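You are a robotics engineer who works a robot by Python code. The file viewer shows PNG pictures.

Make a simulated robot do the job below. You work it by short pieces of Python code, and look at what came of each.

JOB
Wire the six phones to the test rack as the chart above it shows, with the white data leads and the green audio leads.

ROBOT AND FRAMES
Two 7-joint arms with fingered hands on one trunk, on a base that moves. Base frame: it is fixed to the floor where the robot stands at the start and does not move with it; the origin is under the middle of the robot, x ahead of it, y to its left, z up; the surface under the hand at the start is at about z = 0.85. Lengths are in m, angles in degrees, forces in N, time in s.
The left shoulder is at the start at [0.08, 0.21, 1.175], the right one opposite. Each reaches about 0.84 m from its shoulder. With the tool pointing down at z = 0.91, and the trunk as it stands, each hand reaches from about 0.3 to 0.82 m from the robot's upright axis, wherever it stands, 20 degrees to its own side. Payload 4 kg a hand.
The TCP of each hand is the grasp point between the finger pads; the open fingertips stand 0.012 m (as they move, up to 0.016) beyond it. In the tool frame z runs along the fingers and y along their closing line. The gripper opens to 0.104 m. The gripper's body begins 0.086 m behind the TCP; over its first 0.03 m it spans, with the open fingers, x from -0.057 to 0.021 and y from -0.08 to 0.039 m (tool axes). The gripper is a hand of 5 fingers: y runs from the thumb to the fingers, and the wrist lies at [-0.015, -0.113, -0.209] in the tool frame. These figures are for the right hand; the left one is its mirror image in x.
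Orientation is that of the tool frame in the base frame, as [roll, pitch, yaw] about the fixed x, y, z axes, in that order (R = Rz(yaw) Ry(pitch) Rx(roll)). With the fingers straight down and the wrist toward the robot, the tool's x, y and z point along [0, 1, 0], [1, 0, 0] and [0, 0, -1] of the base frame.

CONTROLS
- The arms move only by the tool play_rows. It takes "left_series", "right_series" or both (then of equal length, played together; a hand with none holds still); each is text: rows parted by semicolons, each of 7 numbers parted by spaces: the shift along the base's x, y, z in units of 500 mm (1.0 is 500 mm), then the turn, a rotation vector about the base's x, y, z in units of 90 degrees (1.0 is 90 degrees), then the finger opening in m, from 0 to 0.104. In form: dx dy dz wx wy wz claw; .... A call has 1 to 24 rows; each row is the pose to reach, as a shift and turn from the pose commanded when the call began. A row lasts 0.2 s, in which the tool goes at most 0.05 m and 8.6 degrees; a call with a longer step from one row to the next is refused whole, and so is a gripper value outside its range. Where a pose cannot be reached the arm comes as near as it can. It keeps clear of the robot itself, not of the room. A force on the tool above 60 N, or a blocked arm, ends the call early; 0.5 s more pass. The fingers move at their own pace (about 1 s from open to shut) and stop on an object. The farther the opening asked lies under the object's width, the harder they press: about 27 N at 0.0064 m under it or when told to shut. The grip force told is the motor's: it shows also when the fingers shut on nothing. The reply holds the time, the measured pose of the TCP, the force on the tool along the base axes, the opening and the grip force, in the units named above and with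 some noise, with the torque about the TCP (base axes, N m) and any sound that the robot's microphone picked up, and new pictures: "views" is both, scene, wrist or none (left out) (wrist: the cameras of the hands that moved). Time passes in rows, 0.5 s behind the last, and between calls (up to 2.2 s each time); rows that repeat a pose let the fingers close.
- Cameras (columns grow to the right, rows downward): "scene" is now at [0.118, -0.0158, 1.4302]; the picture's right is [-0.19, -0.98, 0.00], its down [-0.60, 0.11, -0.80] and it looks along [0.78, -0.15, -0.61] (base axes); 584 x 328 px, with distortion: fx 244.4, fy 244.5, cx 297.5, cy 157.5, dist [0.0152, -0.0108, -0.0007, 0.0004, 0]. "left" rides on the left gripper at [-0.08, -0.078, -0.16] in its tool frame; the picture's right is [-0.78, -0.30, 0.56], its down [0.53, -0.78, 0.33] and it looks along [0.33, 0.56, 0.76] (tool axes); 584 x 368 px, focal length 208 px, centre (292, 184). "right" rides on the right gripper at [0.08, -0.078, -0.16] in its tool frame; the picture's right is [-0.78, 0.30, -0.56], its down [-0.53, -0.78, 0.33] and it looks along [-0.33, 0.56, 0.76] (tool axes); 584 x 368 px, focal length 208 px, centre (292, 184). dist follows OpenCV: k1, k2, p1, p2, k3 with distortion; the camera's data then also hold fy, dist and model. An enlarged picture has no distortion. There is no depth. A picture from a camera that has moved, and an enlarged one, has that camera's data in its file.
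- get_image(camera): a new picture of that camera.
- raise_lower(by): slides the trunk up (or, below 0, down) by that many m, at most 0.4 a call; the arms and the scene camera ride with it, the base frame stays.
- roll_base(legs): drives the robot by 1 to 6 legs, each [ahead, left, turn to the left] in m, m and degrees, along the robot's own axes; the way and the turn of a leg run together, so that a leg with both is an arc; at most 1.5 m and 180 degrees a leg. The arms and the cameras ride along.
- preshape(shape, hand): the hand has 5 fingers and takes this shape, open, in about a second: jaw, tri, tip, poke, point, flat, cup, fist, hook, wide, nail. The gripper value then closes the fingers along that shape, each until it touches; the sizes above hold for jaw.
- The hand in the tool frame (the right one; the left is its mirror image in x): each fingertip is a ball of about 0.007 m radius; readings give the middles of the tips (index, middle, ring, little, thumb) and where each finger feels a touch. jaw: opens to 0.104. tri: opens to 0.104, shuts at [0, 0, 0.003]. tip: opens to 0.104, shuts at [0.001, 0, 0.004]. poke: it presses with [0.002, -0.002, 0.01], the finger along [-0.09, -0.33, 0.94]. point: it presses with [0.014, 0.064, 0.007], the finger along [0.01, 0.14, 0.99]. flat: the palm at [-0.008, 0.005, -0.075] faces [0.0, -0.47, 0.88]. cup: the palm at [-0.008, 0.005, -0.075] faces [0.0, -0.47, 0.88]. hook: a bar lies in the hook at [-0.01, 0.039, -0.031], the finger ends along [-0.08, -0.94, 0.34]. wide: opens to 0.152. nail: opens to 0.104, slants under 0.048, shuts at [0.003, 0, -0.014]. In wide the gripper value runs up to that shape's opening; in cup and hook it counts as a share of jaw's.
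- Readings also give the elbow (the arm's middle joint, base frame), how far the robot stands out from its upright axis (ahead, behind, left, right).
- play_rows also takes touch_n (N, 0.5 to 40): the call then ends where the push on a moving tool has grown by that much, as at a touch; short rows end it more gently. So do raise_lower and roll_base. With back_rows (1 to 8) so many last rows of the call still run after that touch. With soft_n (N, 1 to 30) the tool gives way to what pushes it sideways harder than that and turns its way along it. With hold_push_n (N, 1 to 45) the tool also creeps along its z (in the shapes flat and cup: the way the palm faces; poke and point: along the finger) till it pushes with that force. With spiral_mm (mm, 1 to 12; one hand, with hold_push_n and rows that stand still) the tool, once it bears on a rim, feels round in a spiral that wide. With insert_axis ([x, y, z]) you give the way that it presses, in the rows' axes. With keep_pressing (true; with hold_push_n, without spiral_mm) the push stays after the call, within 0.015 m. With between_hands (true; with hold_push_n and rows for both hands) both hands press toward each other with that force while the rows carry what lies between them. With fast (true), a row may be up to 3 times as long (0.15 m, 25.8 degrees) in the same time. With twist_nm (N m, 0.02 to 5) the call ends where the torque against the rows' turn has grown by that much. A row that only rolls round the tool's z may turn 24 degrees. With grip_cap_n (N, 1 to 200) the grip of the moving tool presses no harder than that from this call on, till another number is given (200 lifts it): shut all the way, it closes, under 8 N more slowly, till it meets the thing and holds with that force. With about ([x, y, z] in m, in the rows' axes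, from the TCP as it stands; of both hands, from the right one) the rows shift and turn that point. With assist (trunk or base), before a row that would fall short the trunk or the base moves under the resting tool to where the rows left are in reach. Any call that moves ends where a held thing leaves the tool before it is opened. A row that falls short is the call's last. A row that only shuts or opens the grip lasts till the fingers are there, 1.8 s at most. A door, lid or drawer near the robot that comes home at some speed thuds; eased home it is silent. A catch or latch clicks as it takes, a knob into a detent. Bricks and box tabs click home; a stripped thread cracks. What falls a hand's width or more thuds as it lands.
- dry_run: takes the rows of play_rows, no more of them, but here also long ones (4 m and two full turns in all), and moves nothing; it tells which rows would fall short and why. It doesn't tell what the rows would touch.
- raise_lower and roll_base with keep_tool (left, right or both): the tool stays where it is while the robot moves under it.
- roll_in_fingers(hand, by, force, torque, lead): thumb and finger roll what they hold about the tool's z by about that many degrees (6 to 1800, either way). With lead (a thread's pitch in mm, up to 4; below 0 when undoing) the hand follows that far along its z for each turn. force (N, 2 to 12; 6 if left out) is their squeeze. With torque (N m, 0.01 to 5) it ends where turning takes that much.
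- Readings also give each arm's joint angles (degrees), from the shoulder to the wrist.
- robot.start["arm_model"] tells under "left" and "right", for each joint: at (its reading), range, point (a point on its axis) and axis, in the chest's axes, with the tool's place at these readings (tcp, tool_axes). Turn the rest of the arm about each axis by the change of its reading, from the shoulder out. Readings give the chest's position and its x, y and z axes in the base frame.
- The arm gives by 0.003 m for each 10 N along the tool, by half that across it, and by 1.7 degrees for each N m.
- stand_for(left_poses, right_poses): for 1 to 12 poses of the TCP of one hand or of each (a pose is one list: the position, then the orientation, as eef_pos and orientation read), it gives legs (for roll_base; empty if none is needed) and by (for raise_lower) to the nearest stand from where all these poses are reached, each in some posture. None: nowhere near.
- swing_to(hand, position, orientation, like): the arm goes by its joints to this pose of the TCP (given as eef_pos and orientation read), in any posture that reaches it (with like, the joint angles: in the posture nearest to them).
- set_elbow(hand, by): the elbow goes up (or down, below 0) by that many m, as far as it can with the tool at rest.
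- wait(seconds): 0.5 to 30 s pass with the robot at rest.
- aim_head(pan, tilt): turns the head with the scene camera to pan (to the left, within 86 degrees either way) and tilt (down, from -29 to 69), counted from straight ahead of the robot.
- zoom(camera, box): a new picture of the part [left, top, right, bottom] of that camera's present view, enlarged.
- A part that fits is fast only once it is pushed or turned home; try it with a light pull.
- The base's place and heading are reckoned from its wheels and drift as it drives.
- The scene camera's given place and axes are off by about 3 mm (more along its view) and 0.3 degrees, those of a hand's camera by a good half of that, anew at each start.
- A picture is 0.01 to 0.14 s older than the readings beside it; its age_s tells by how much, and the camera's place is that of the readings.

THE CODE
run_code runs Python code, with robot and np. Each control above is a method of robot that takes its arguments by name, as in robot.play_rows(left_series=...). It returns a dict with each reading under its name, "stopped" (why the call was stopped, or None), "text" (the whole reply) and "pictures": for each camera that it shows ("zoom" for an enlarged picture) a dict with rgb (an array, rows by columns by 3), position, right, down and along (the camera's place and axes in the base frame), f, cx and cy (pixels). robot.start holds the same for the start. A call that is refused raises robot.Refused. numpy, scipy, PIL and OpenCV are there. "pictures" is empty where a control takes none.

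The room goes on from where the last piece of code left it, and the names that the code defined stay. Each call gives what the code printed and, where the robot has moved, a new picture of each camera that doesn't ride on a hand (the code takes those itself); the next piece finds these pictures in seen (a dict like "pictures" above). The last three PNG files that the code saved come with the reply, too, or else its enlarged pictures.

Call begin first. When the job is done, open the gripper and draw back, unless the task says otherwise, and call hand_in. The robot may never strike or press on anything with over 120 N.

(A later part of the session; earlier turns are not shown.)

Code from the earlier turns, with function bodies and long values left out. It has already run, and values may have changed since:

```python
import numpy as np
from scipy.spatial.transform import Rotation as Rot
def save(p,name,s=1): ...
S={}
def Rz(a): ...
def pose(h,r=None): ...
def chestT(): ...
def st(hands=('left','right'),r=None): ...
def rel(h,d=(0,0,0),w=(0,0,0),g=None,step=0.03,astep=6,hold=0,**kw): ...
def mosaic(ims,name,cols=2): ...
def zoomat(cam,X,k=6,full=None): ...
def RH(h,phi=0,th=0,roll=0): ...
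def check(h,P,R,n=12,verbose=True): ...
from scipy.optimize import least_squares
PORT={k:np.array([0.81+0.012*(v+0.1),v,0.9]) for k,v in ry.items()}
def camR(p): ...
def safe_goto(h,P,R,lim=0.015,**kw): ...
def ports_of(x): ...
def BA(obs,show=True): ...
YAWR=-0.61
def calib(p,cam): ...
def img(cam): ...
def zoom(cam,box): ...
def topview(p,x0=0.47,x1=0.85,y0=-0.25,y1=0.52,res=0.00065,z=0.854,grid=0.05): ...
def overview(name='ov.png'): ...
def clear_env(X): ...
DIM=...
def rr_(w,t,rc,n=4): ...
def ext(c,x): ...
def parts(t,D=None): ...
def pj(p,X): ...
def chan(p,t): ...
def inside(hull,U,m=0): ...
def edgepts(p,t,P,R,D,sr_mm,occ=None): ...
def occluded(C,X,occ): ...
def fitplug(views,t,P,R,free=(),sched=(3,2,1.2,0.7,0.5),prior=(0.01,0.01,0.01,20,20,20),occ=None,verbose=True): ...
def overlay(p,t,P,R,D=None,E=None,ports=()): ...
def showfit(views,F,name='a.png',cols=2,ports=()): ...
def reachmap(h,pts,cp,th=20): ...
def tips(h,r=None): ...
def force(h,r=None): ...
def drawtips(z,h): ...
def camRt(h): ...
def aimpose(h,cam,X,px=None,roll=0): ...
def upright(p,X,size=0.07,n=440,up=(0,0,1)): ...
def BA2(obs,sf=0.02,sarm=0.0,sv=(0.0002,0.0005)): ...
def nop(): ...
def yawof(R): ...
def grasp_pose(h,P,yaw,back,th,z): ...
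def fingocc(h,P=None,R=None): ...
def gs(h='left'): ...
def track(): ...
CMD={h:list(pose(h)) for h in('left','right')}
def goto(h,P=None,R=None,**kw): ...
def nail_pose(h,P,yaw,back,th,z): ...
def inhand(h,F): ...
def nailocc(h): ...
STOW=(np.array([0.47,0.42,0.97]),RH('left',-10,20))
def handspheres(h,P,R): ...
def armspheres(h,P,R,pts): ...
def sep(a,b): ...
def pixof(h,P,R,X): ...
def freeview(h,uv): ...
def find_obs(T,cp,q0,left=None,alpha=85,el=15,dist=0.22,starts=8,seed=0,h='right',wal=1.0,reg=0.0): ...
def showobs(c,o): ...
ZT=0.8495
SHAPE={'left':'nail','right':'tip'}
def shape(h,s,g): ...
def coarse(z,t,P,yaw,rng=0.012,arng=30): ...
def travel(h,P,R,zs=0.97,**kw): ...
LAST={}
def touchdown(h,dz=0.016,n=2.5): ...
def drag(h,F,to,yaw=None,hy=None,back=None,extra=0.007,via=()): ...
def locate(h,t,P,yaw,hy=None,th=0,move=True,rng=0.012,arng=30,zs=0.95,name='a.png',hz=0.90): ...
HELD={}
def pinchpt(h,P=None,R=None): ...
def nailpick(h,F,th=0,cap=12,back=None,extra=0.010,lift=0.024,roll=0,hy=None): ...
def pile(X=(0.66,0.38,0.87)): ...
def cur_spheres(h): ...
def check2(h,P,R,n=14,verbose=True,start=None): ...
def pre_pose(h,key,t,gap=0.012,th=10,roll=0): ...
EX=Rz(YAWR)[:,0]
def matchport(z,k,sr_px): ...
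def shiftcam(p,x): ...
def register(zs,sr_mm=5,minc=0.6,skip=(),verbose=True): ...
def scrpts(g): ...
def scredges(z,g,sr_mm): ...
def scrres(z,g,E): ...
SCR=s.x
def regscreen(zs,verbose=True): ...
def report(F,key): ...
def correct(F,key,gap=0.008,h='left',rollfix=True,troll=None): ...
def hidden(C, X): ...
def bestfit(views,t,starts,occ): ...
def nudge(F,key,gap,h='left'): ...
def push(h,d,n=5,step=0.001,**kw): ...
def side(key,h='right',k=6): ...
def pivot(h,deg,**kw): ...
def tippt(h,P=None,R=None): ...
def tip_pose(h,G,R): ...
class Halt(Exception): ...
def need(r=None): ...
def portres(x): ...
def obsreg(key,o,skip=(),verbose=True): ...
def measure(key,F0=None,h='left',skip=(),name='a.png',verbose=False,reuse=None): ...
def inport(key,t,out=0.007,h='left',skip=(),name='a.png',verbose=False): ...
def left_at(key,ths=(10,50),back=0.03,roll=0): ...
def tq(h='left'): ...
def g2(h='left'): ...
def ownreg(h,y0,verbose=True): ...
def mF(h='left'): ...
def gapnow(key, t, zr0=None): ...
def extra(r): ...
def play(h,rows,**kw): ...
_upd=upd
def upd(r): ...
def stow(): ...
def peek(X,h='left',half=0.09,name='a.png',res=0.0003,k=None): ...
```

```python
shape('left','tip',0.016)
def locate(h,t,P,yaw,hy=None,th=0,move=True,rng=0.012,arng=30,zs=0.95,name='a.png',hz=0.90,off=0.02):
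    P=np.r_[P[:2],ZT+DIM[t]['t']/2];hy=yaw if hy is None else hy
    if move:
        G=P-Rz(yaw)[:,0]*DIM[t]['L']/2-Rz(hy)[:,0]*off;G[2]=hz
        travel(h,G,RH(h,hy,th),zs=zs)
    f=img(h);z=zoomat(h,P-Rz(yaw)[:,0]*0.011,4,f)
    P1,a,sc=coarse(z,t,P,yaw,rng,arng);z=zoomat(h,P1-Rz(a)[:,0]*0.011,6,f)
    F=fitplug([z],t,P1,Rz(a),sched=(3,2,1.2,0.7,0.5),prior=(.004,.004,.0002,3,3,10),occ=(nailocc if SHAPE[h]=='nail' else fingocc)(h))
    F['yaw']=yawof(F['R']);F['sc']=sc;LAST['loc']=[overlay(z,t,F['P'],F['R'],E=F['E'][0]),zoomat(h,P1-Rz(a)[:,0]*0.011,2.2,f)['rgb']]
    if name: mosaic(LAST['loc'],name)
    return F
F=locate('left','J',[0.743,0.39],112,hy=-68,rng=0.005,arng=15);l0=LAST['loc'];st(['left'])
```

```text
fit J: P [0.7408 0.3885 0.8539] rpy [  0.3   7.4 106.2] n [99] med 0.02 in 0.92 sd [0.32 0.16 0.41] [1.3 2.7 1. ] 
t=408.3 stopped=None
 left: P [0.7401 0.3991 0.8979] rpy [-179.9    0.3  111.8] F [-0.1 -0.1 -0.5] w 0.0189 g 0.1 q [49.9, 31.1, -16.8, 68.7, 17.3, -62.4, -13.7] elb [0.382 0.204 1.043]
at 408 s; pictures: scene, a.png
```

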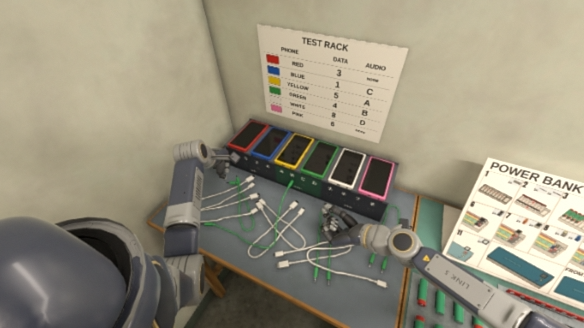

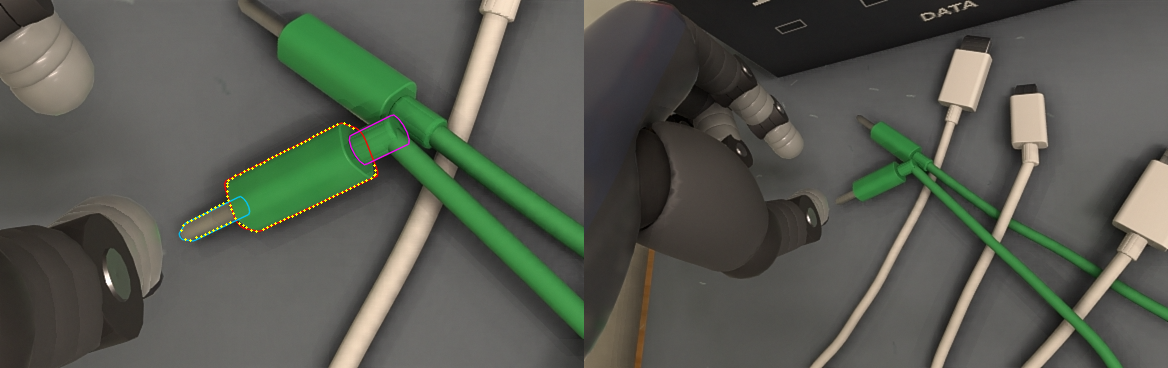

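```python
drag('left',F,[0.722,0.438],F['yaw'],hy=F['yaw']-180,back=0.008,extra=0.006)
F=locate('left','J',[0.722,0.438],100,hy=-75,rng=0.015,arng=40)
```

```text
touch z 0.8632
 P [0.7436 0.3812 0.8622] F [-0.4 -0.3 -0.1] w 0.0107 g 2.7 I [-0.0009, 0.0098, 0.0032] T [0.0003, -0.0098, 0.0019] touch [[-0.0004, 0.0049, 0.005], None, None, None, [-0.0007, -0.0035, 0.0055]]
 P [0.7246 0.4299 0.8626] F [-0.4  0.2 -0.8] w 0.0095 g 2.7 I [-0.0009, 0.0098, 0.0032] T [0.0003, -0.0098, 0.0019] touch [[0.0005, 0.0042, 0.0051], None, None, None, [-0.0011, -0.0038, 0.0049]]
fit J: P [0.7233 0.4349 0.8539] rpy [-2.8 -1.3 94.4] n [101] med 0.00 in 0.96 sd [0.35 0.19 0.68] [1.5 2.7 0.8]
at 418 s; pictures: scene, a.png
```

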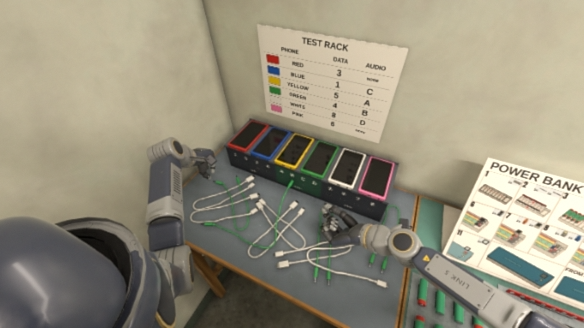

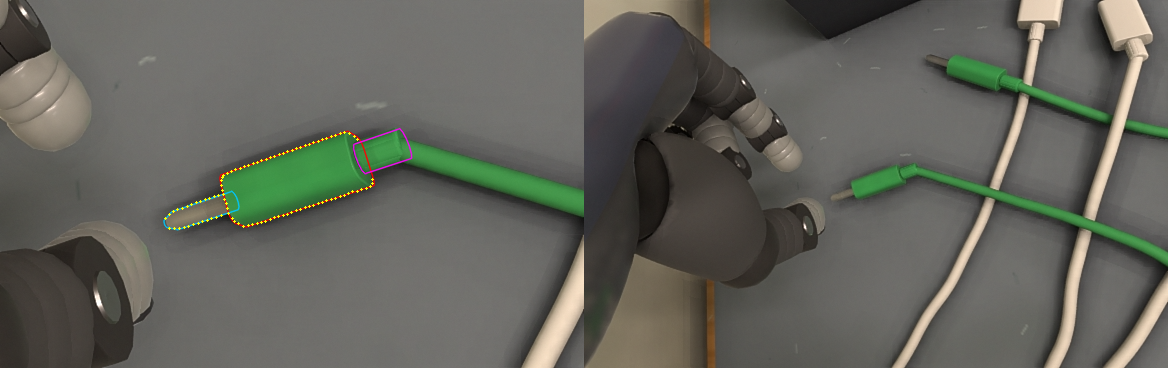

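```python
for P,hy in[([0.715,0.42,0.865],-115),([0.715,0.42,0.865],-130),([0.70,0.41,0.865],-130),([0.69,0.40,0.865],-140),([0.70,0.41,0.865],50),([0.715,0.42,0.865],60)]:
    print(P,hy,end=' ');check2('left',np.array(P),RH('left',hy,0));check('left',np.array(P),RH('left',hy,0))
nop()
```

```text
[0.715, 0.42, 0.865] -115 check2 left err 0.0000 marg 37 env 0.001 other 0.296 q [ 56.  46. -15.  39.  47. -74. -78.]
check left err 0.0000 marg 37 clear [0.164 0.013 0.023 0.14 ] q [ 56.  46. -15.  39.  47. -74. -78.] elb [0.41 0.27 1.09]
[0.715, 0.42, 0.865] -130 check2 left err 0.0000 marg 22 env -0.009 other 0.296 q [ 55.  55. -21.  24.  55. -78. -95.]
check left err 0.0000 marg 22 clear [ 0.165 -0.009  0.001  0.111] q [ 55.  55. -20.  24.  55. -78. -95.] elb [0.43 0.29 1.12]
[0.7, 0.41, 0.865] -130 check2 left err 0.0000 marg 31 env 0.001 other 0.296 q [ 58.  50. -23.  33.  55. -80. -92.]
check left err 0.0000 marg 31 clear [0.165 0.001 0.011 0.121] q [ 58.  49. -22.  33.  54. -80. -92.] elb [0.41 0.29 1.1 ]
[0.69, 0.4, 0.865] -140 check2 left err 0.0000 marg 29 env -0.002 other 0.296 q [ 58.  52. -29.  31.  60. -84. -99.]
check left err 0.0000 marg 29 clear [ 0.165 -0.002  0.008  0.112] q [  58.   52.  -28.   31.   59.  -84. -100.] elb [0.41 0.29 1.11]
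[0.7, 0.41, 0.865] 50 check2 left err 0.0000 marg 21 env 0.001 other 0.197 q [ 19.  56.  28.  23. -58. -91. 114.]
check left err 0.0000 marg 21 clear [0.142 0.053 0.031 0.025] q [ 20.  55.  24.  23. -55. -91. 114.] elb [0.52 0.17 1.13]
[0.715, 0.42, 0.865] 60 check2 left err 0.1431 marg 0 env 0.001 other 0.208 q [ 30.  76.  21.   2. -52. -85. 136.]
check left err 0.1438 marg 0 clear [0.144 0.053 0.019 0.026] q [ 29.  76.  18.   2. -49. -84. 136.] elb [0.55 0.23 1.22]
at 418 s; pictures: none, as the robot has not moved
```

```python
r=upd(robot.raise_lower(by=-0.06,keep_tool='both'));extra(r);st();print(chestT()[0])
for h in CMD: CMD[h]=list(pose(h))
check2('left',np.array([0.715,0.42,0.865]),RH('left',-118,0));check2('left',np.array([0.72,0.42,0.85]),RH('left',50,0))
F=locate('left','J',F['P'],F['yaw'],hy=-80,name=None)
drag('left',F,[0.724,0.432],F['yaw']-32,hy=F['yaw']-180,extra=0.006)
F=locate('left','J',[0.724,0.432],62,hy=-90,rng=0.01,arng=40)
```

```text
t=419.6 stopped=None
 left: P [0.7165 0.4459 0.8994] rpy [180.   -0.1 104.9] F [0.5 0.1 0.2] w 0.0162 g 0.1 q [56.4, 38.8, -15.2, 68.6, 26.4, -72.8, -26.9] elb [0.389 0.245 1.008]
 right: P [0.7235 0.0196 0.9443] rpy [-82.9  19.6 -23.9] F [-0.3  0.9 -0.3] w 0.0039 g 0.0 q [24.7, 64.2, -108.0, 80.3, -59.4, 13.9, -37.8] elb [ 0.537 -0.454  1.132]
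[ 0.2205 -0.1104  1.2536]
check2 left err 0.0000 marg 35 env 0.001 other 0.296 q [ 60.  49. -25.  46.  54. -80. -73.]
check2 left err 0.0000 marg 17 env -0.012 other 0.171 q [ 20.  62.  30.  19. -62. -93. 113.]
fit J: P [0.7235 0.435  0.8539] rpy [-6.8 -1.5 95.4] n [102] med 0.01 in 0.98 sd [0.3  0.15 0.66] [1.6 2.8 0.6] 
touch z 0.8625
 P [0.7267 0.423  0.8629] F [-1.1 -0.6 -0.6] w 0.0108 g 3.3 I [-0.0009, 0.0106, 0.0033] T [-0.001, -0.01, 0.0024] touch [[-0.0005, 0.0041, 0.006], None, None, None, [-0.0013, -0.0033, 0.0055]]
 P [0.7175 0.4214 0.8638] F [ 0.5 -0.2  0.5] w 0.0115 g 2.8 I [-0.0009, 0.0106, 0.0033] T [-0.001, -0.01, 0.0024] touch [[-0.0006, 0.0043, 0.0052], None, None, None, [-0.0019, -0.0032, 0.0056]]
REFUSED by check [np.float64(4.0714793410170535e-16), np.float64(30.75802845019159), array([0.138, 0.013, 0.023, 0.139])]
Traceback (most recent call last):
  File "code95", line 7, in <module>
    F=locate('left','J',[0.724,0.432],62,hy=-90,rng=0.01,arng=40)
  File "code92", line 7, in locate
    travel(h,G,RH(h,hy,th),zs=zs)
    ~~~~~~^^^^^^^^^^^^^^^^^^^^^^^
  File "code52", line 24, in travel
    return safe_goto(h,P,R,**kw)
  File "code17", line 6, in safe_goto
    if w[0]>0.002 or w[2].min()<lim: print('REFUSED by check',w);raise RuntimeError('check')
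                                                                 ^^^^^^^^^^^^^^^^^^^^^^^^^^^
RuntimeError: check
at 428 s; pictures: scene, 1144_zoom.png, 1145_zoom.png, 1146_zoom.png
```

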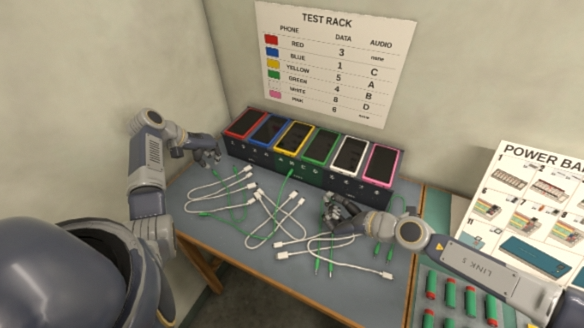

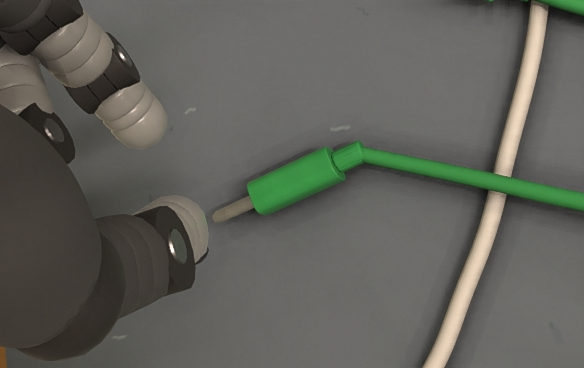

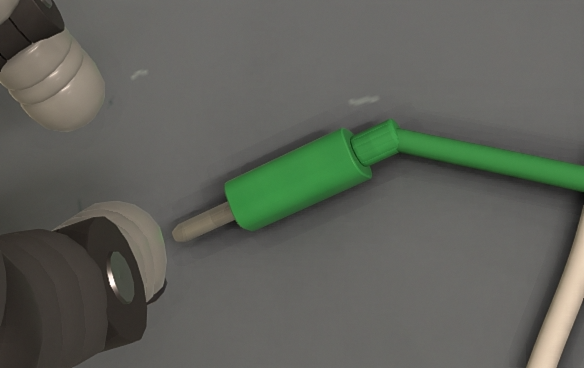

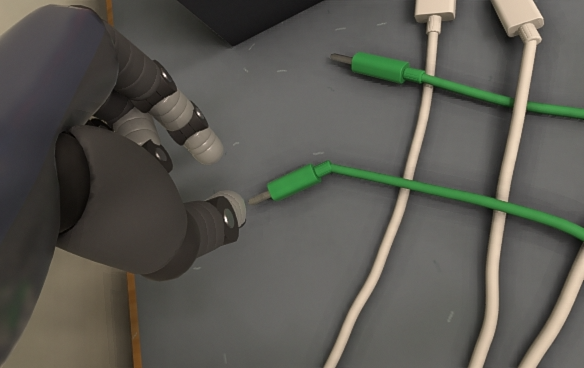

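```python
nop()
safe_goto('left',[0.69,0.39,0.95],RH('left',-80,0),lim=0.005)
safe_goto('left',[0.69,0.39,0.95],RH('left',0,0))
F=locate('left','J',[0.724,0.432],62,hy=45,rng=0.01,arng=40,hz=0.905);st(['left'])
```

```text
fit J: P [0.7224 0.4345 0.854 ] rpy [ 9.5  3.9 66. ] n [107] med 0.02 in 0.99 sd [0.2  0.13 0.44] [1.4 3.  0.8] 
t=436.4 stopped=None
 left: P [0.7045 0.4079 0.9036] rpy [ 179.7   -0.2 -135.1] F [-0.2  0.8 -0.3] w 0.0136 g 0.0 q [26.9, 53.1, -5.5, 44.3, -31.8, -109.0, 103.3] elb [0.498 0.202 1.06 ]
at 436 s; pictures: scene, a.png
```

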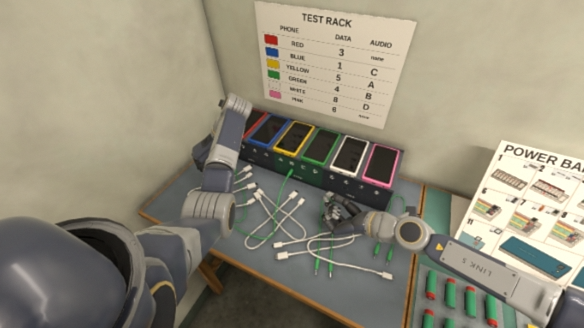

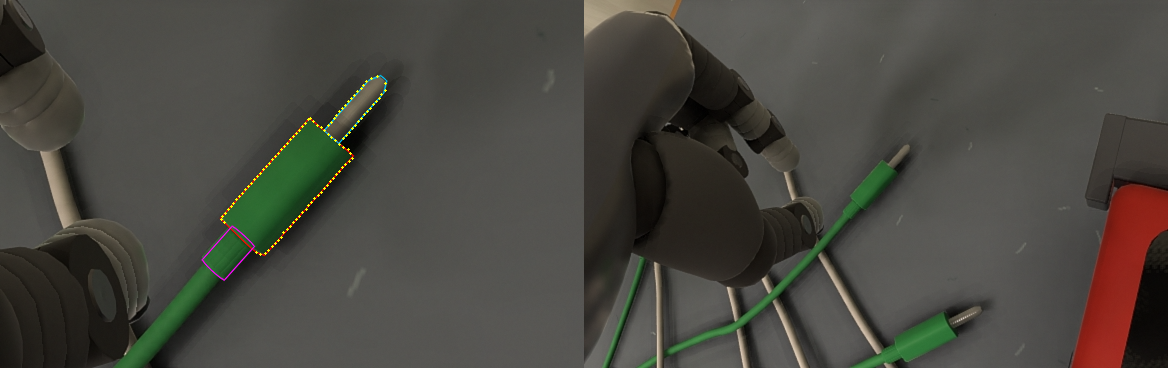

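```python
nop()
check2('left',np.array([0.716,0.42,0.845]),RH('left',54,10))
ok=nailpick('left',F,th=10,hy=54,cap=8);st(['left']);mosaic(LAST['pk'],'a.png',1)
```

```text
check2 left err 0.0000 marg 9 env -0.012 other 0.143 q [  8.  60.  61.  33. -89. -83. 116.]
 P [0.717  0.421  0.8432] F [ 0.1 -0.9  1.4] w 0.0191 g 0.1 I [-0.0036, 0.0178, -0.0144] T [-0.0029, -0.0167, -0.0157] touch [None, None, None, None, [0.0022, -0.0189, -0.0065]]
 P [0.7168 0.4206 0.8429] F [-0.3 -0.1  2.2] w 0.0058 g 5.3 I [-0.0045, 0.0077, -0.0149] T [-0.0029, -0.0115, -0.0162] touch [[-0.003, 0.0062, -0.011], None, None, None, [-0.0017, -0.0063, -0.0142]]
 P [0.7167 0.4213 0.8654] F [-1.4  0.3 -0.5] w 0.0048 g 5.1 I [-0.0045, 0.0077, -0.0149] T [-0.0029, -0.0115, -0.0162] touch [[-0.0027, 0.0021, -0.0118], None, None, None, [-0.0021, -0.0067, -0.012]]
 P [0.7165 0.421  0.865 ] F [-0.   0.1  0. ] w 0.004 g 3.9 I [-0.0033, 0.0064, -0.0136] T [-0.0044, -0.0119, -0.0154] touch [[-0.0036, 0.0012, -0.0112], None, None, None, [-0.0018, -0.0063, -0.0103]]
t=448.0 stopped=None
 left: P [0.7165 0.421  0.865 ] rpy [ 179.7   10.  -126. ] F [-0.7  0.6  0.3] w 0.004 g 3.9 q [25.5, 52.0, -3.9, 37.3, -33.8, -100.4, 121.0] elb [0.498 0.195 1.055]
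at 448 s; pictures: scene, a.png
```

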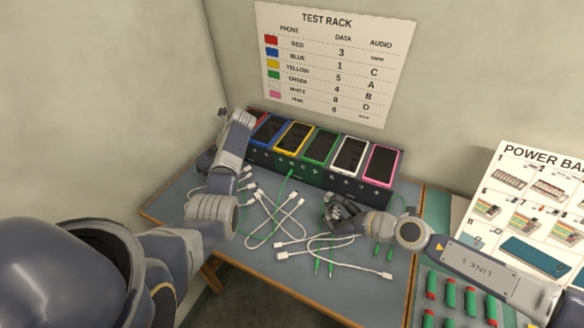

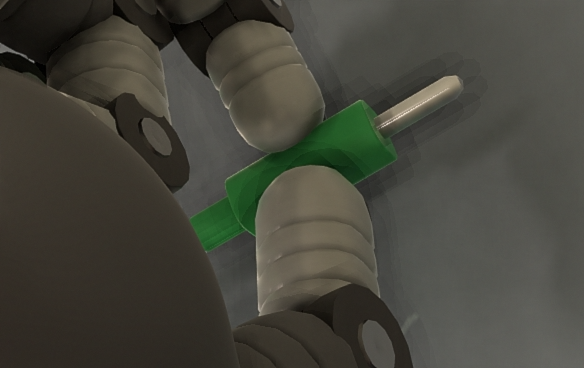

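```python
def pile(X=(0.66,0.33,0.87)):
    return [zoomat('scene',X,3.0),upright(zoomat('right',X,2.5),X,0.26,328)]
safe_goto('left',[0.68,0.38,0.96],RH('left',20,20),step=0.02);need();gs()
safe_goto('left',[0.66,0.33,1.07],RH('left',-20,45),step=0.015);need();gs();a=pile()
safe_goto('left',[0.65,0.30,1.17],RH('left',-40,65),step=0.012);need();gs();b=pile()
mosaic(a+b,'a.png')
```

```text
P [0.678  0.3797 0.9576] F [0.  0.2 0.3] w 0.0032 g 3.2 I [-0.0043, 0.0078, -0.0124] T [-0.0044, -0.0119, -0.0154] touch [[-0.0033, 0.0018, -0.011], None, None, None, [-0.0021, -0.0063, -0.0101]]
 P [0.6575 0.3289 1.07  ] F [ 0.   0.2 -0.8] w 0.0033 g 3.7 I [-0.0043, 0.0078, -0.0124] T [-0.0044, -0.0119, -0.0154] touch [[-0.0012, 0.0017, -0.0098], None, None, None, [-0.002, -0.0064, -0.0105]]
 P [0.6501 0.3008 1.1683] F [-0.4  0.2  0.5] w 0.0033 g 3.9 I [-0.0043, 0.0078, -0.0124] T [-0.0044, -0.0119, -0.0154] touch [[-0.0018, 0.0015, -0.0103], None, None, None, [-0.0011, -0.0052, -0.0102]]
at 455 s; pictures: scene, a.png
```

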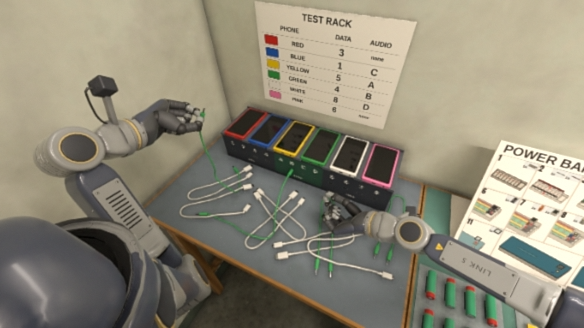

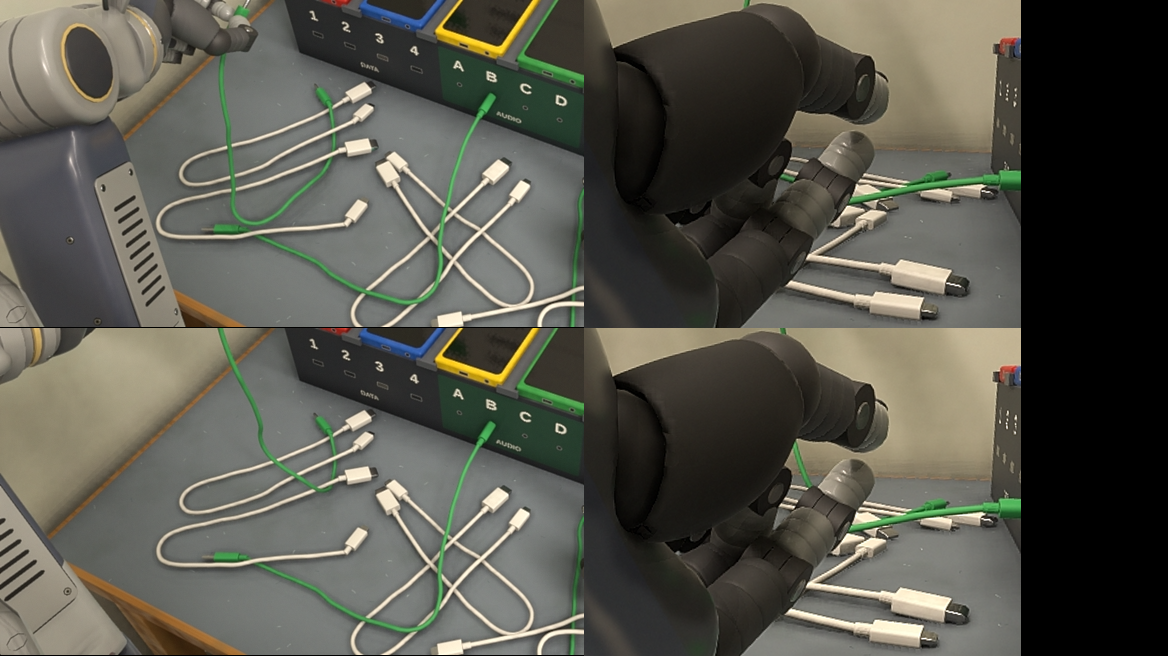

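```python
safe_goto('left',[0.61,0.25,1.24],RH('left',-50,75),step=0.012);need();gs();a=zoomat('scene',(0.66,0.3,0.9),3)
safe_goto('left',[0.60,0.24,1.33],RH('left',-55,85),step=0.012);need();gs();b=zoomat('scene',(0.66,0.3,0.9),3)
mosaic([a,b],'a.png');st(['left'])
```

```text
P [0.6087 0.251  1.2382] F [ 0.9 -1.1  1.1] w 0.0033 g 3.9 I [-0.0043, 0.0078, -0.0124] T [-0.0026, -0.0118, -0.0151] touch [[-0.0005, 0.0027, -0.0106], None, None, None, [-0.0013, -0.0059, -0.0094]]
 P [0.6002 0.2409 1.3283] F [-0.4  1.2 -0.2] w 0.0037 g 3.3 I [-0.0043, 0.0078, -0.0124] T [-0.0026, -0.0118, -0.0151] touch [[-0.0011, 0.0027, -0.0101], None, None, None, [-0.0017, -0.0056, -0.0088]]
t=459.4 stopped=None
 left: P [0.6002 0.2409 1.3283] rpy [179.8  84.8 124.9] F [-0.4  1.2 -0.2] w 0.0037 g 3.3 q [60.2, 48.6, 11.9, 118.2, 82.8, -101.5, 72.0] elb [0.408 0.28  1.04 ]
at 459 s; pictures: scene, a.png
```

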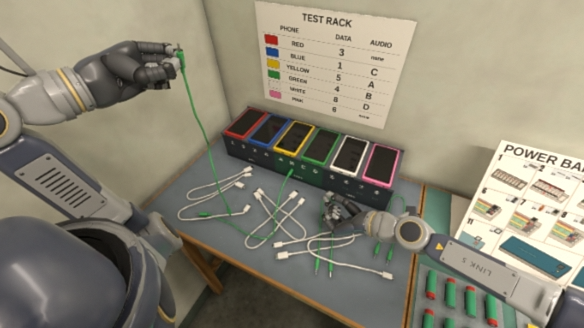

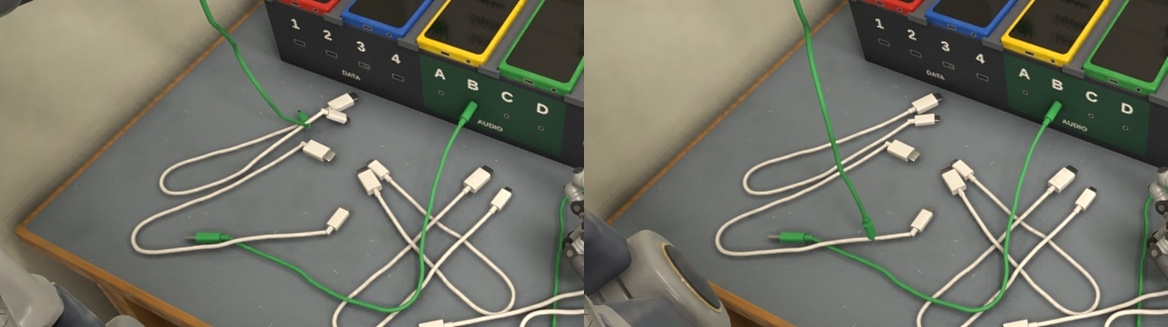

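```python
nop()
safe_goto('left',[0.545,0.32,1.335],RH('left',-60,85),step=0.012);need();upd(robot.wait(seconds=3))
safe_goto('left',[0.545,0.32,1.30],RH('left',-60,80),step=0.008);need();a=zoomat('scene',(0.58,0.28,0.87),3)
safe_goto('left',[0.57,0.20,1.22],RH('left',-55,65),step=0.012);need();b=zoomat('scene',(0.58,0.28,0.87),3)
mosaic([a,b],'a.png');gs()
```

```text
P [0.569  0.1999 1.2176] F [-0.2 -0.4  0.4] w 0.0037 g 3.5 I [-0.0043, 0.0078, -0.0124] T [-0.0026, -0.0118, -0.0151] touch [[-0.001, 0.0027, -0.0106], None, None, None, [-0.0009, -0.006, -0.0087]]
at 471 s; pictures: scene, a.png
```

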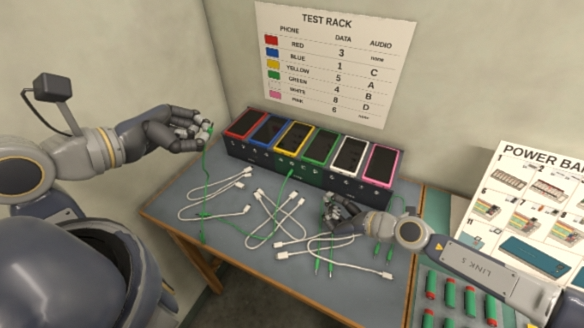

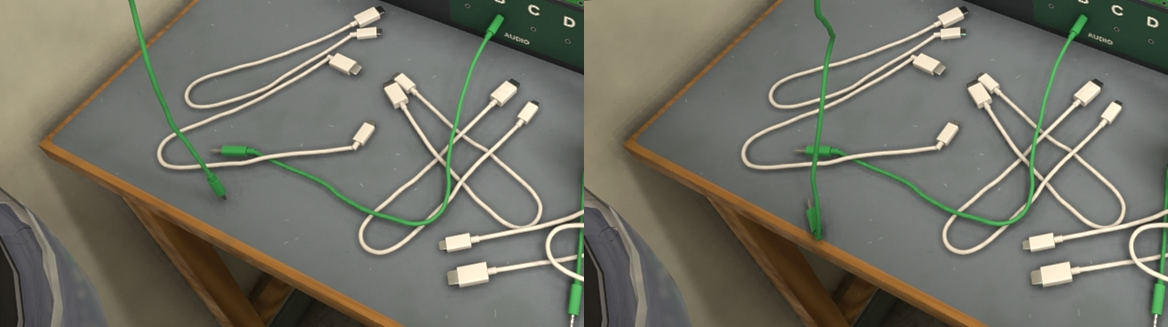

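```python
nop()
safe_goto('left',[0.71,0.21,1.19],RH('left',-40,50),step=0.012);need();a=zoomat('scene',(0.58,0.28,0.87),3)
safe_goto('left',[0.72,0.209,1.06],RH('left',-20,30),step=0.015);need()
safe_goto('left',[0.74,0.209,0.97],RH('left',-5,15),step=0.015);need();b=zoomat('scene',(0.58,0.28,0.87),3)
mosaic([a,b],'a.png');gs();st(['left'])
```

```text
P [0.7396 0.209  0.9686] F [-0.4  0.3 -0.2] w 0.0037 g 3.6 I [-0.0043, 0.0078, -0.0124] T [-0.0031, -0.0116, -0.0147] touch [[-0.0013, 0.0027, -0.0089], None, None, None, [-0.0007, -0.0062, -0.0093]]
t=478.7 stopped=None
 left: P [0.7396 0.209  0.9686] rpy [179.9  14.9 175.1] F [-0.4  0.3 -0.2] w 0.0037 g 3.6 q [41.6, 42.6, -59.1, 96.1, -3.4, -112.2, 100.8] elb [0.432 0.241 1.028]
at 479 s; pictures: scene, a.png
```

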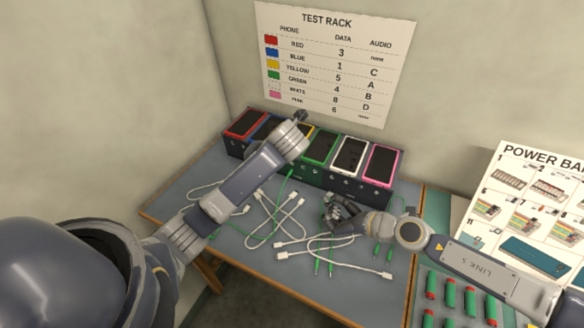

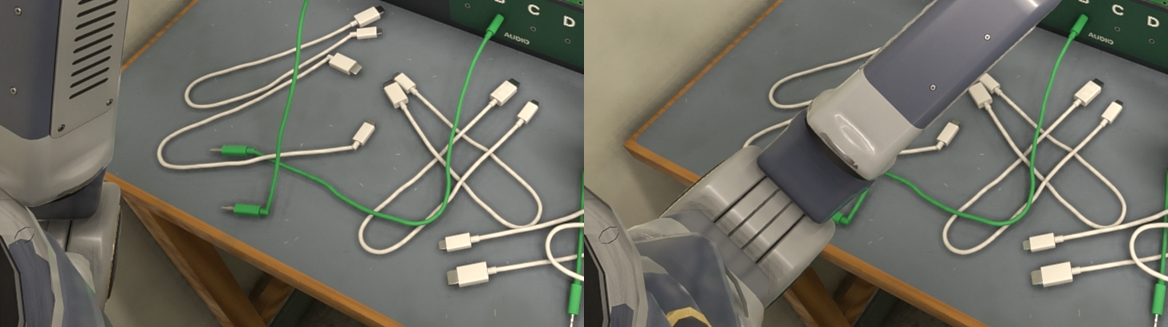

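```python
nop()
def trunk(z):
    dz=z-chestT()[0][2]
    if abs(dz)>0.01:
        r=upd(robot.raise_lower(by=float(dz),keep_tool='both'));extra(r)
        for h in CMD: CMD[h]=list(pose(h))
trunk(1.32)
rel('right',(0,0.035,0.005))
def prepos(key,th=12,roll=0,gap=0.016,h='left'):
    P,R=pre_pose(h,key,HELD[h]['t'],gap,th,roll)
    W,q=check2(h,P,R,verbose=False)
    if W[0]>0.002 or W[3]<0.015: print(W);raise Halt('prepos')
    goto(h,P+[-0.015,0,0.025],R,step=0.02);need();goto(h,P,R,step=0.01,hold=1);need()
prepos('A',12,-12);gs()
F=measure('A',verbose=True)
```

```text
P [0.7658 0.2091 0.8892] F [-0.3 -0.8 -0.1] w 0.0034 g 3.6 I [-0.0043, 0.0078, -0.0124] T [-0.0031, -0.0116, -0.0147] touch [[-0.0008, 0.0033, -0.01], None, None, None, [-0.0004, -0.0062, -0.0091]]
reg [ 0.6 -1.   0.9 -1.1  1.2  2.1] A:0.10 C:0.09 A:0.03 C:0.09 D:0.09 5:0.02 greenJ:0.04 whiteC:0.06 whiteJ:0.09
regscreen [-1.4 -2.8 -0.3  1.7  0.4 -0.4] [20, 21, 42, 62] med 0.03
  fit reuse False n [55, 75] [108, 107, 104, 103] in 0.83 sd [3.1 0.4 0.5] pinch [-15.9  -0.4   0.2]  tip-port mm [-17.49  -0.15   1.69] rpy [-1.2 -1.9  2.1]
at 484 s; pictures: scene, a.png
```

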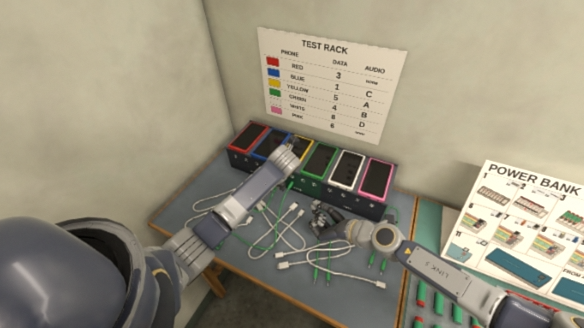

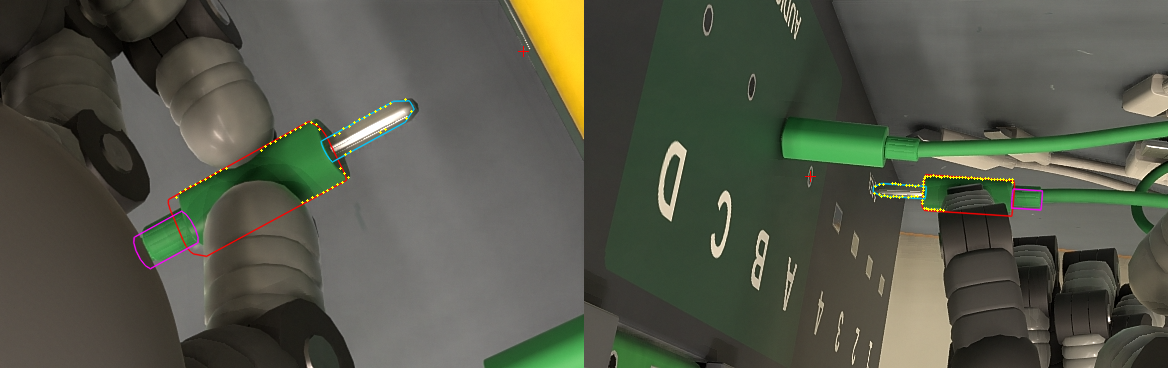

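```python
nop()
def tiperr(F,key): return Rz(YAWR).T@(F['P']+F['R'][:,0]*DIM[F['t']]['ls']-PORT[key])
def approach(key,F,h='left'):
    a=Rot.from_matrix(Rz(YAWR).T@F['R']).as_euler('xyz',degrees=True)
    if F['t']=='J': a[0]=0
    if np.abs(a).max()>5:
        correct(F,key,0.012);need();F=measure(key,F,name=None)
    correct(F,key,0.005);need();F=measure(key,F,name=None)
    for i in range(2):
        nudge(F,key,0.0025);need();F=measure(key,F,name=None);e=tiperr(F,key)
        if np.abs(e[1:]).max()<0.0006: break
    LAST['fit']=[overlay(p,F['t'],F['P'],F['R'],F['D'],e_,[key]) for p,e_ in zip(F['views'],F['E'])]
    return F
def enter(key,F,depth,n=3.5,h='left'):
    e=tiperr(F,key);rel(h,-Rz(YAWR)@np.r_[0,e[1:]]*0.8+EX*0.0005);need()
    r=push(h,-e[0]-0.0005+depth,n=n);return r
F=approach('A',F);enter('A',F,0.0075)
mosaic(LAST['fit']+[side('A')],'a.png')
```

```text
fit reuse True n [56, 66] [101, 90, 77] in 0.83 sd [2.7 0.4 0.5] pinch [-13.5  -0.7  -1. ]  tip-port mm [-4.97 -0.14 -0.91] rpy [-12.5  -0.6   0.3]
  fit reuse True n [61, 49] [90, 90, 57] in 0.82 sd [2.  0.7 0.4] pinch [-15.4  -2.   -4.2]  tip-port mm [-2.11  6.78 -4.51] rpy [8.3 5.2 1. ]
  fit reuse True n [57, 60] [91, 87, 72] in 0.78 sd [2.6 0.7 0.4] pinch [-15.4   0.6  -6.2]  tip-port mm [-2.26  0.3   2.94] rpy [7.6 1.2 0. ]
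push None [] P [0.7902 0.2027 0.8904] F [-1.9  0.5 -0.3] w 0.0028 g 3.3 I [-0.0034, 0.0069, -0.0126] T [-0.0047, -0.0122, -0.015] touch [[0.0016, 0.0021, -0.0069], None, None, None, [0.0002, -0.0074, -0.0066]]
at 490 s; pictures: scene, a.png
```

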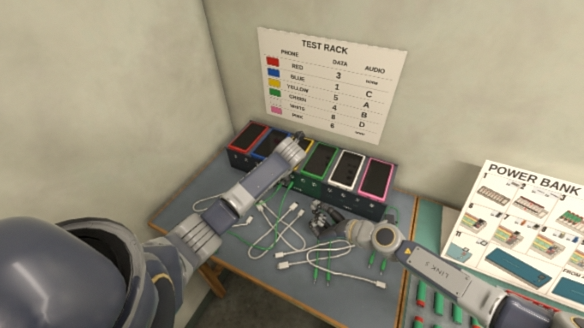

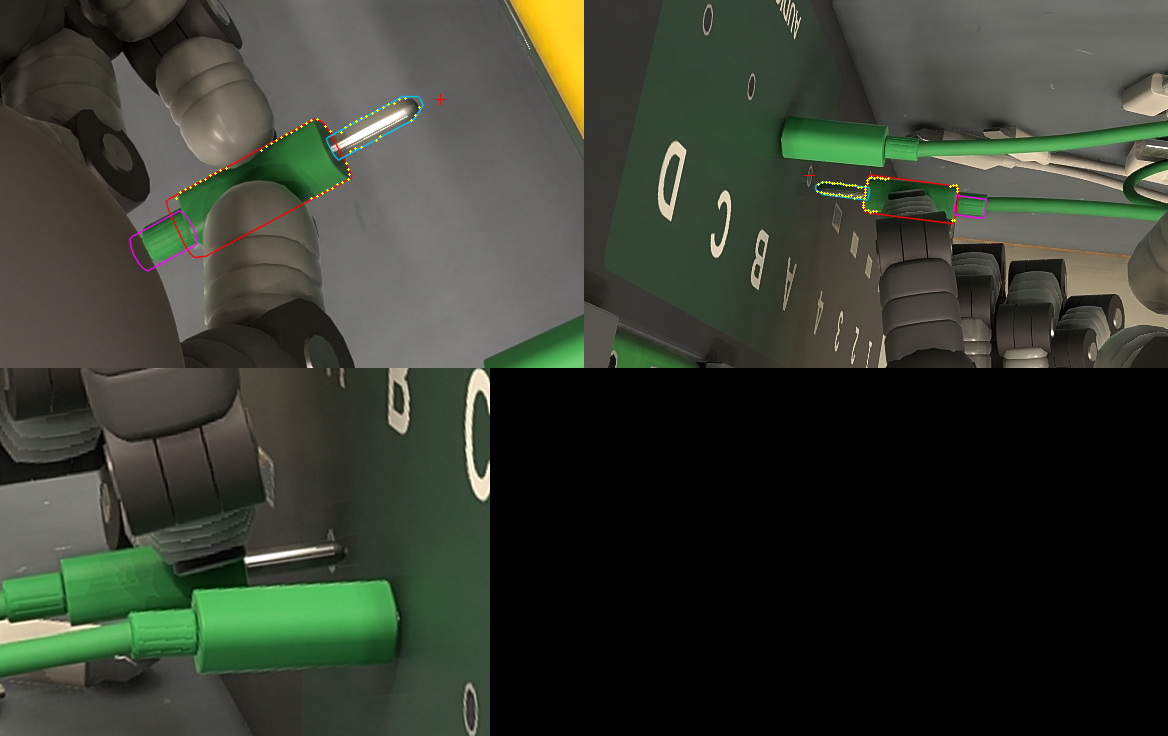

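```python
nop()
rel('left',-EX*0.016,step=0.004);need();gs()
XB={'left':np.array([-0.0008,-0.003,0,0,0,0.]),'right':np.zeros(6)}
def regscreen(zs,verbose=True,h='left'):
    out=[]
    for dy in(0,-0.0025,0.0025):
        x0=XB[h]+[0,dy,0,0,0,0];x=x0.copy()
        for sr in(2.2,1.3,0.6):
            E=[scredges(shiftcam(z,x),SCR,sr) for z in zs]
            s=least_squares(lambda x:np.concatenate([scrres(shiftcam(z,x),SCR,e)*0.5 for z,e in zip(zs,E)]+[(x[:3]-XB[h][:3])/0.0015,x[3:]/0.003]),x,loss='cauchy',f_scale=max(1,sr),x_scale=0.001);x=s.x
        out.append((int((abs(s.fun[:-6])*0.3<0.2).sum()),x,[len(e) for e in E]))
    out.sort(key=lambda o:-o[0]);n,x,ne=out[0];LAST['regn']=n
    if verbose or np.abs(x[:3]-XB[h][:3]).max()>0.003: print('regscreen',(x*1000).round(1),ne,[o[0] for o in out])
    return x
HELD['left']['back']=0.008
F=measure('A',verbose=True)
```

```text
P [0.7738 0.2024 0.8901] F [ 0.2 -0.7 -1. ] w 0.0029 g 3.5 I [-0.0034, 0.0069, -0.0126] T [-0.0047, -0.0122, -0.015] touch [[0.0012, 0.0008, -0.0075], None, None, None, [0.0002, -0.0072, -0.0064]]
reg [ 0.7 -1.   0.9 -1.1  0.5  2.6] A:0.14 C:0.10 A:0.02 C:0.09 D:0.09 5:0.02 greenC:0.07 greenJ:0.02 whiteC:0.05 whiteJ:0.08
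regscreen [-1.1 -2.4 -0.8  2.8  0.1  1.2] [16, 24, 44, 70] [152, 152, 120]
  fit reuse False n [50, 68] [93, 90, 89, 88] in 0.79 sd [3.9 0.8 0.4] pinch [-9.2  1.3  0.9]  tip-port mm [-15.42  -9.17   2.01] rpy [19.5 -4.8 -1.3]
at 492 s; pictures: scene, a.png
```

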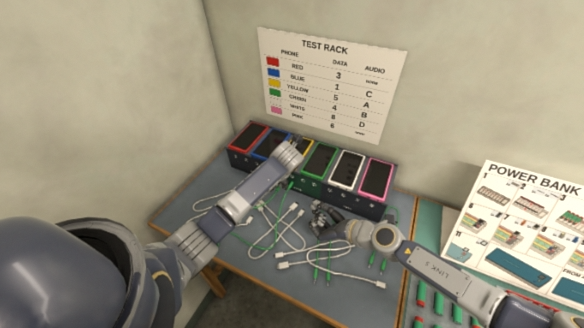

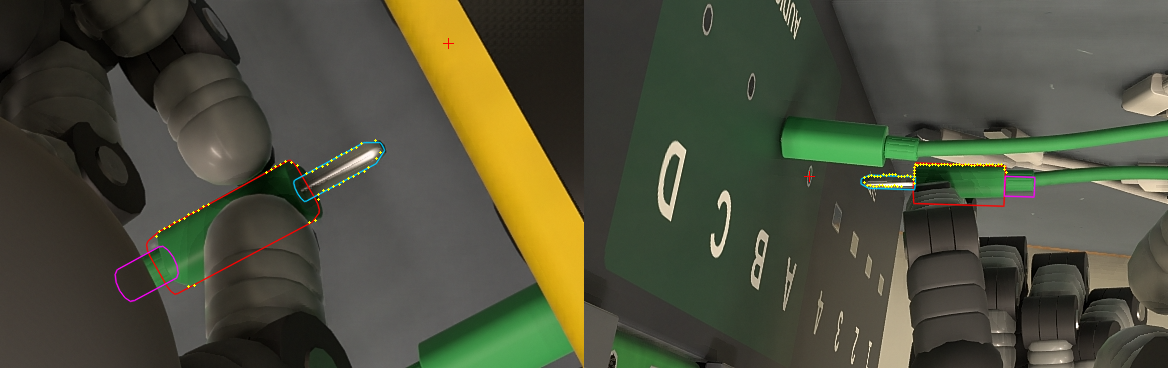

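```python
nop()
def correct(F,key,gap=0.008,h='left',keep=(0,0,0)):
    t=F['t'];tip=F['P']+F['R'][:,0]*DIM[t]['ls'];Rt=Rz(YAWR)@Rot.from_euler('xyz',keep,degrees=True).as_matrix()
    if t=='J':
        a=F['R'][:,0];b=Rt[:,0];v=np.cross(a,b);dR=Rot.from_rotvec(v/np.linalg.norm(v)*np.arccos(min(1,a@b))).as_matrix()
    else: dR=Rt@F['R'].T
    P0,R0=CMD[h];P=PORT[key]-EX*gap+dR@(P0-tip)
    goto(h,P,dR@R0,step=0.01,astep=4,hold=1)
def keepfit(F,key): LAST['fit']=[overlay(p,F['t'],F['P'],F['R'],F['D'],e_,[key]) for p,e_ in zip(F['views'],F['E'])];LAST['F']=F
def remeasure(key,F,gap,tol):
    F=measure(key,F,name=None);keepfit(F,key);e=tiperr(F,key)+[gap,0,0]
    if np.abs(e).max()>tol or F['inl']<0.6: mosaic(LAST['fit'],'a.png');raise Halt('implausible %s'%e)
    return F
def approach(key,F,h='left',keep=(0,0,0)):
    a=Rot.from_matrix(Rz(YAWR).T@F['R']).as_euler('xyz',degrees=True)-keep
    if F['t']=='J': a[0]=0
    if np.abs(a).max()>5 or np.abs(tiperr(F,key)[1:]).max()>0.005:
        correct(F,key,0.012,keep=keep);need();F=remeasure(key,F,0.012,0.004)
    correct(F,key,0.005,keep=keep);need();F=remeasure(key,F,0.005,0.003)
    for i in range(2):
        nudge(F,key,0.0025);need();F=remeasure(key,F,0.0025,0.002);e=tiperr(F,key)
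        if np.abs(e[1:]).max()<0.0006: break
    return F
F=approach('A',F,keep=(0,-3,0));enter('A',F,0.0065,n=3)
mosaic(LAST['fit']+[side('A')],'a.png')
```

```text
fit reuse True n [37, 82] [103, 102, 95] in 0.87 sd [1.8 0.3 0.6] pinch [-9.1 -1.2  3.6]  tip-port mm [-11.42  -0.2    0.61] rpy [-12.4  -6.2  -2.1]
  fit reuse True n [49, 72] [81, 77, 58] in 0.67 sd [2.3 0.5 0.5] pinch [-8.9 -0.5  4.8]  tip-port mm [-4.38 -0.04 -1.78] rpy [-13.9   0.3   3.1]
  fit reuse True n [47, 83] [103, 92, 89] in 0.79 sd [1.5 0.3 0.4] pinch [-9.8 -0.3  3.8]  tip-port mm [-2.67  0.06  1.56] rpy [-14.   -2.6   2.5]
  fit reuse True n [37, 74] [89, 75, 61] in 0.80 sd [1.7 0.3 0.8] pinch [-10.2  -0.4   2. ]  tip-port mm [-3.72 -0.61  0.06] rpy [-14.2  -2.8   1.6]
push stopped in row 1 (left hand): the held thing left the tool;  [] P [0.7848 0.2111 0.8916] F [ 1.3 -0.1  0.1] w 0.0001 g 6.4 I [-0.0045, 0.0026, -0.0143] T [-0.0027, -0.0085, -0.0157] touch [None, None, None, None, None]
at 496 s; pictures: scene, a.png
```

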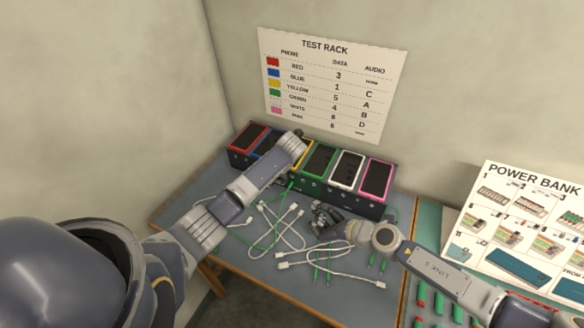

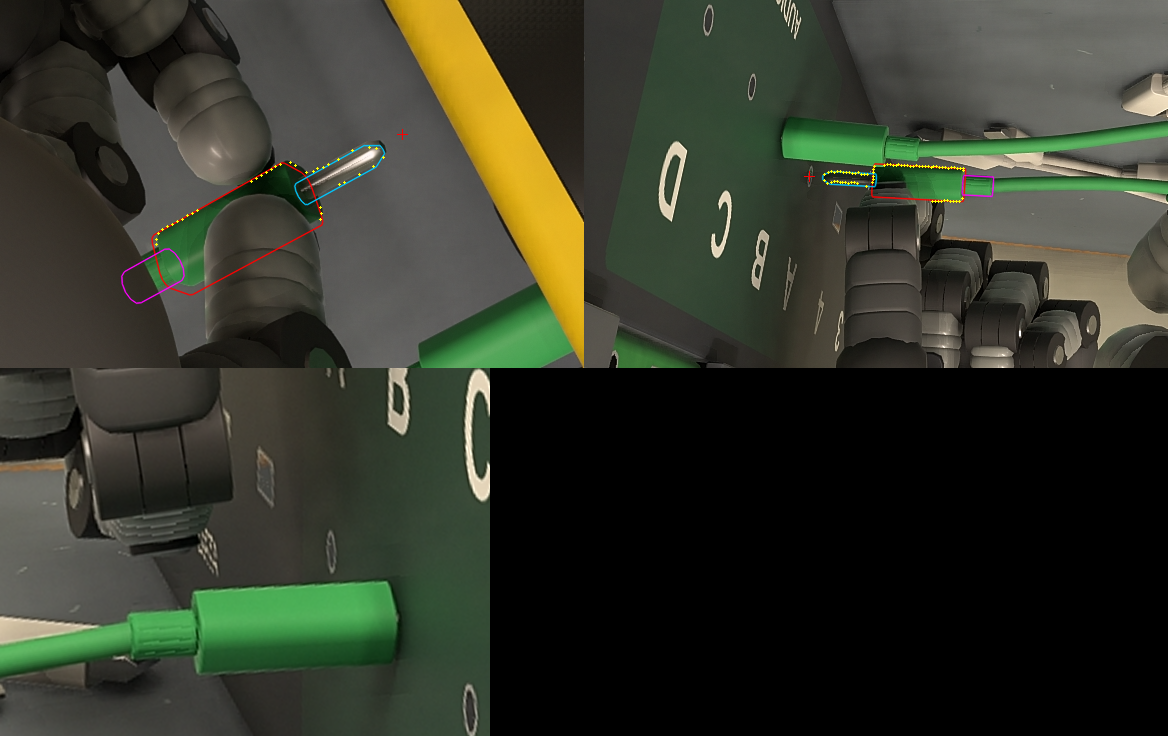

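```python
nop()
HELD.pop('left',None)
rel('left',(-0.03,0,0.04));stow();ov=overview()
```

```text
at 501 s; pictures: scene, ov.png
```

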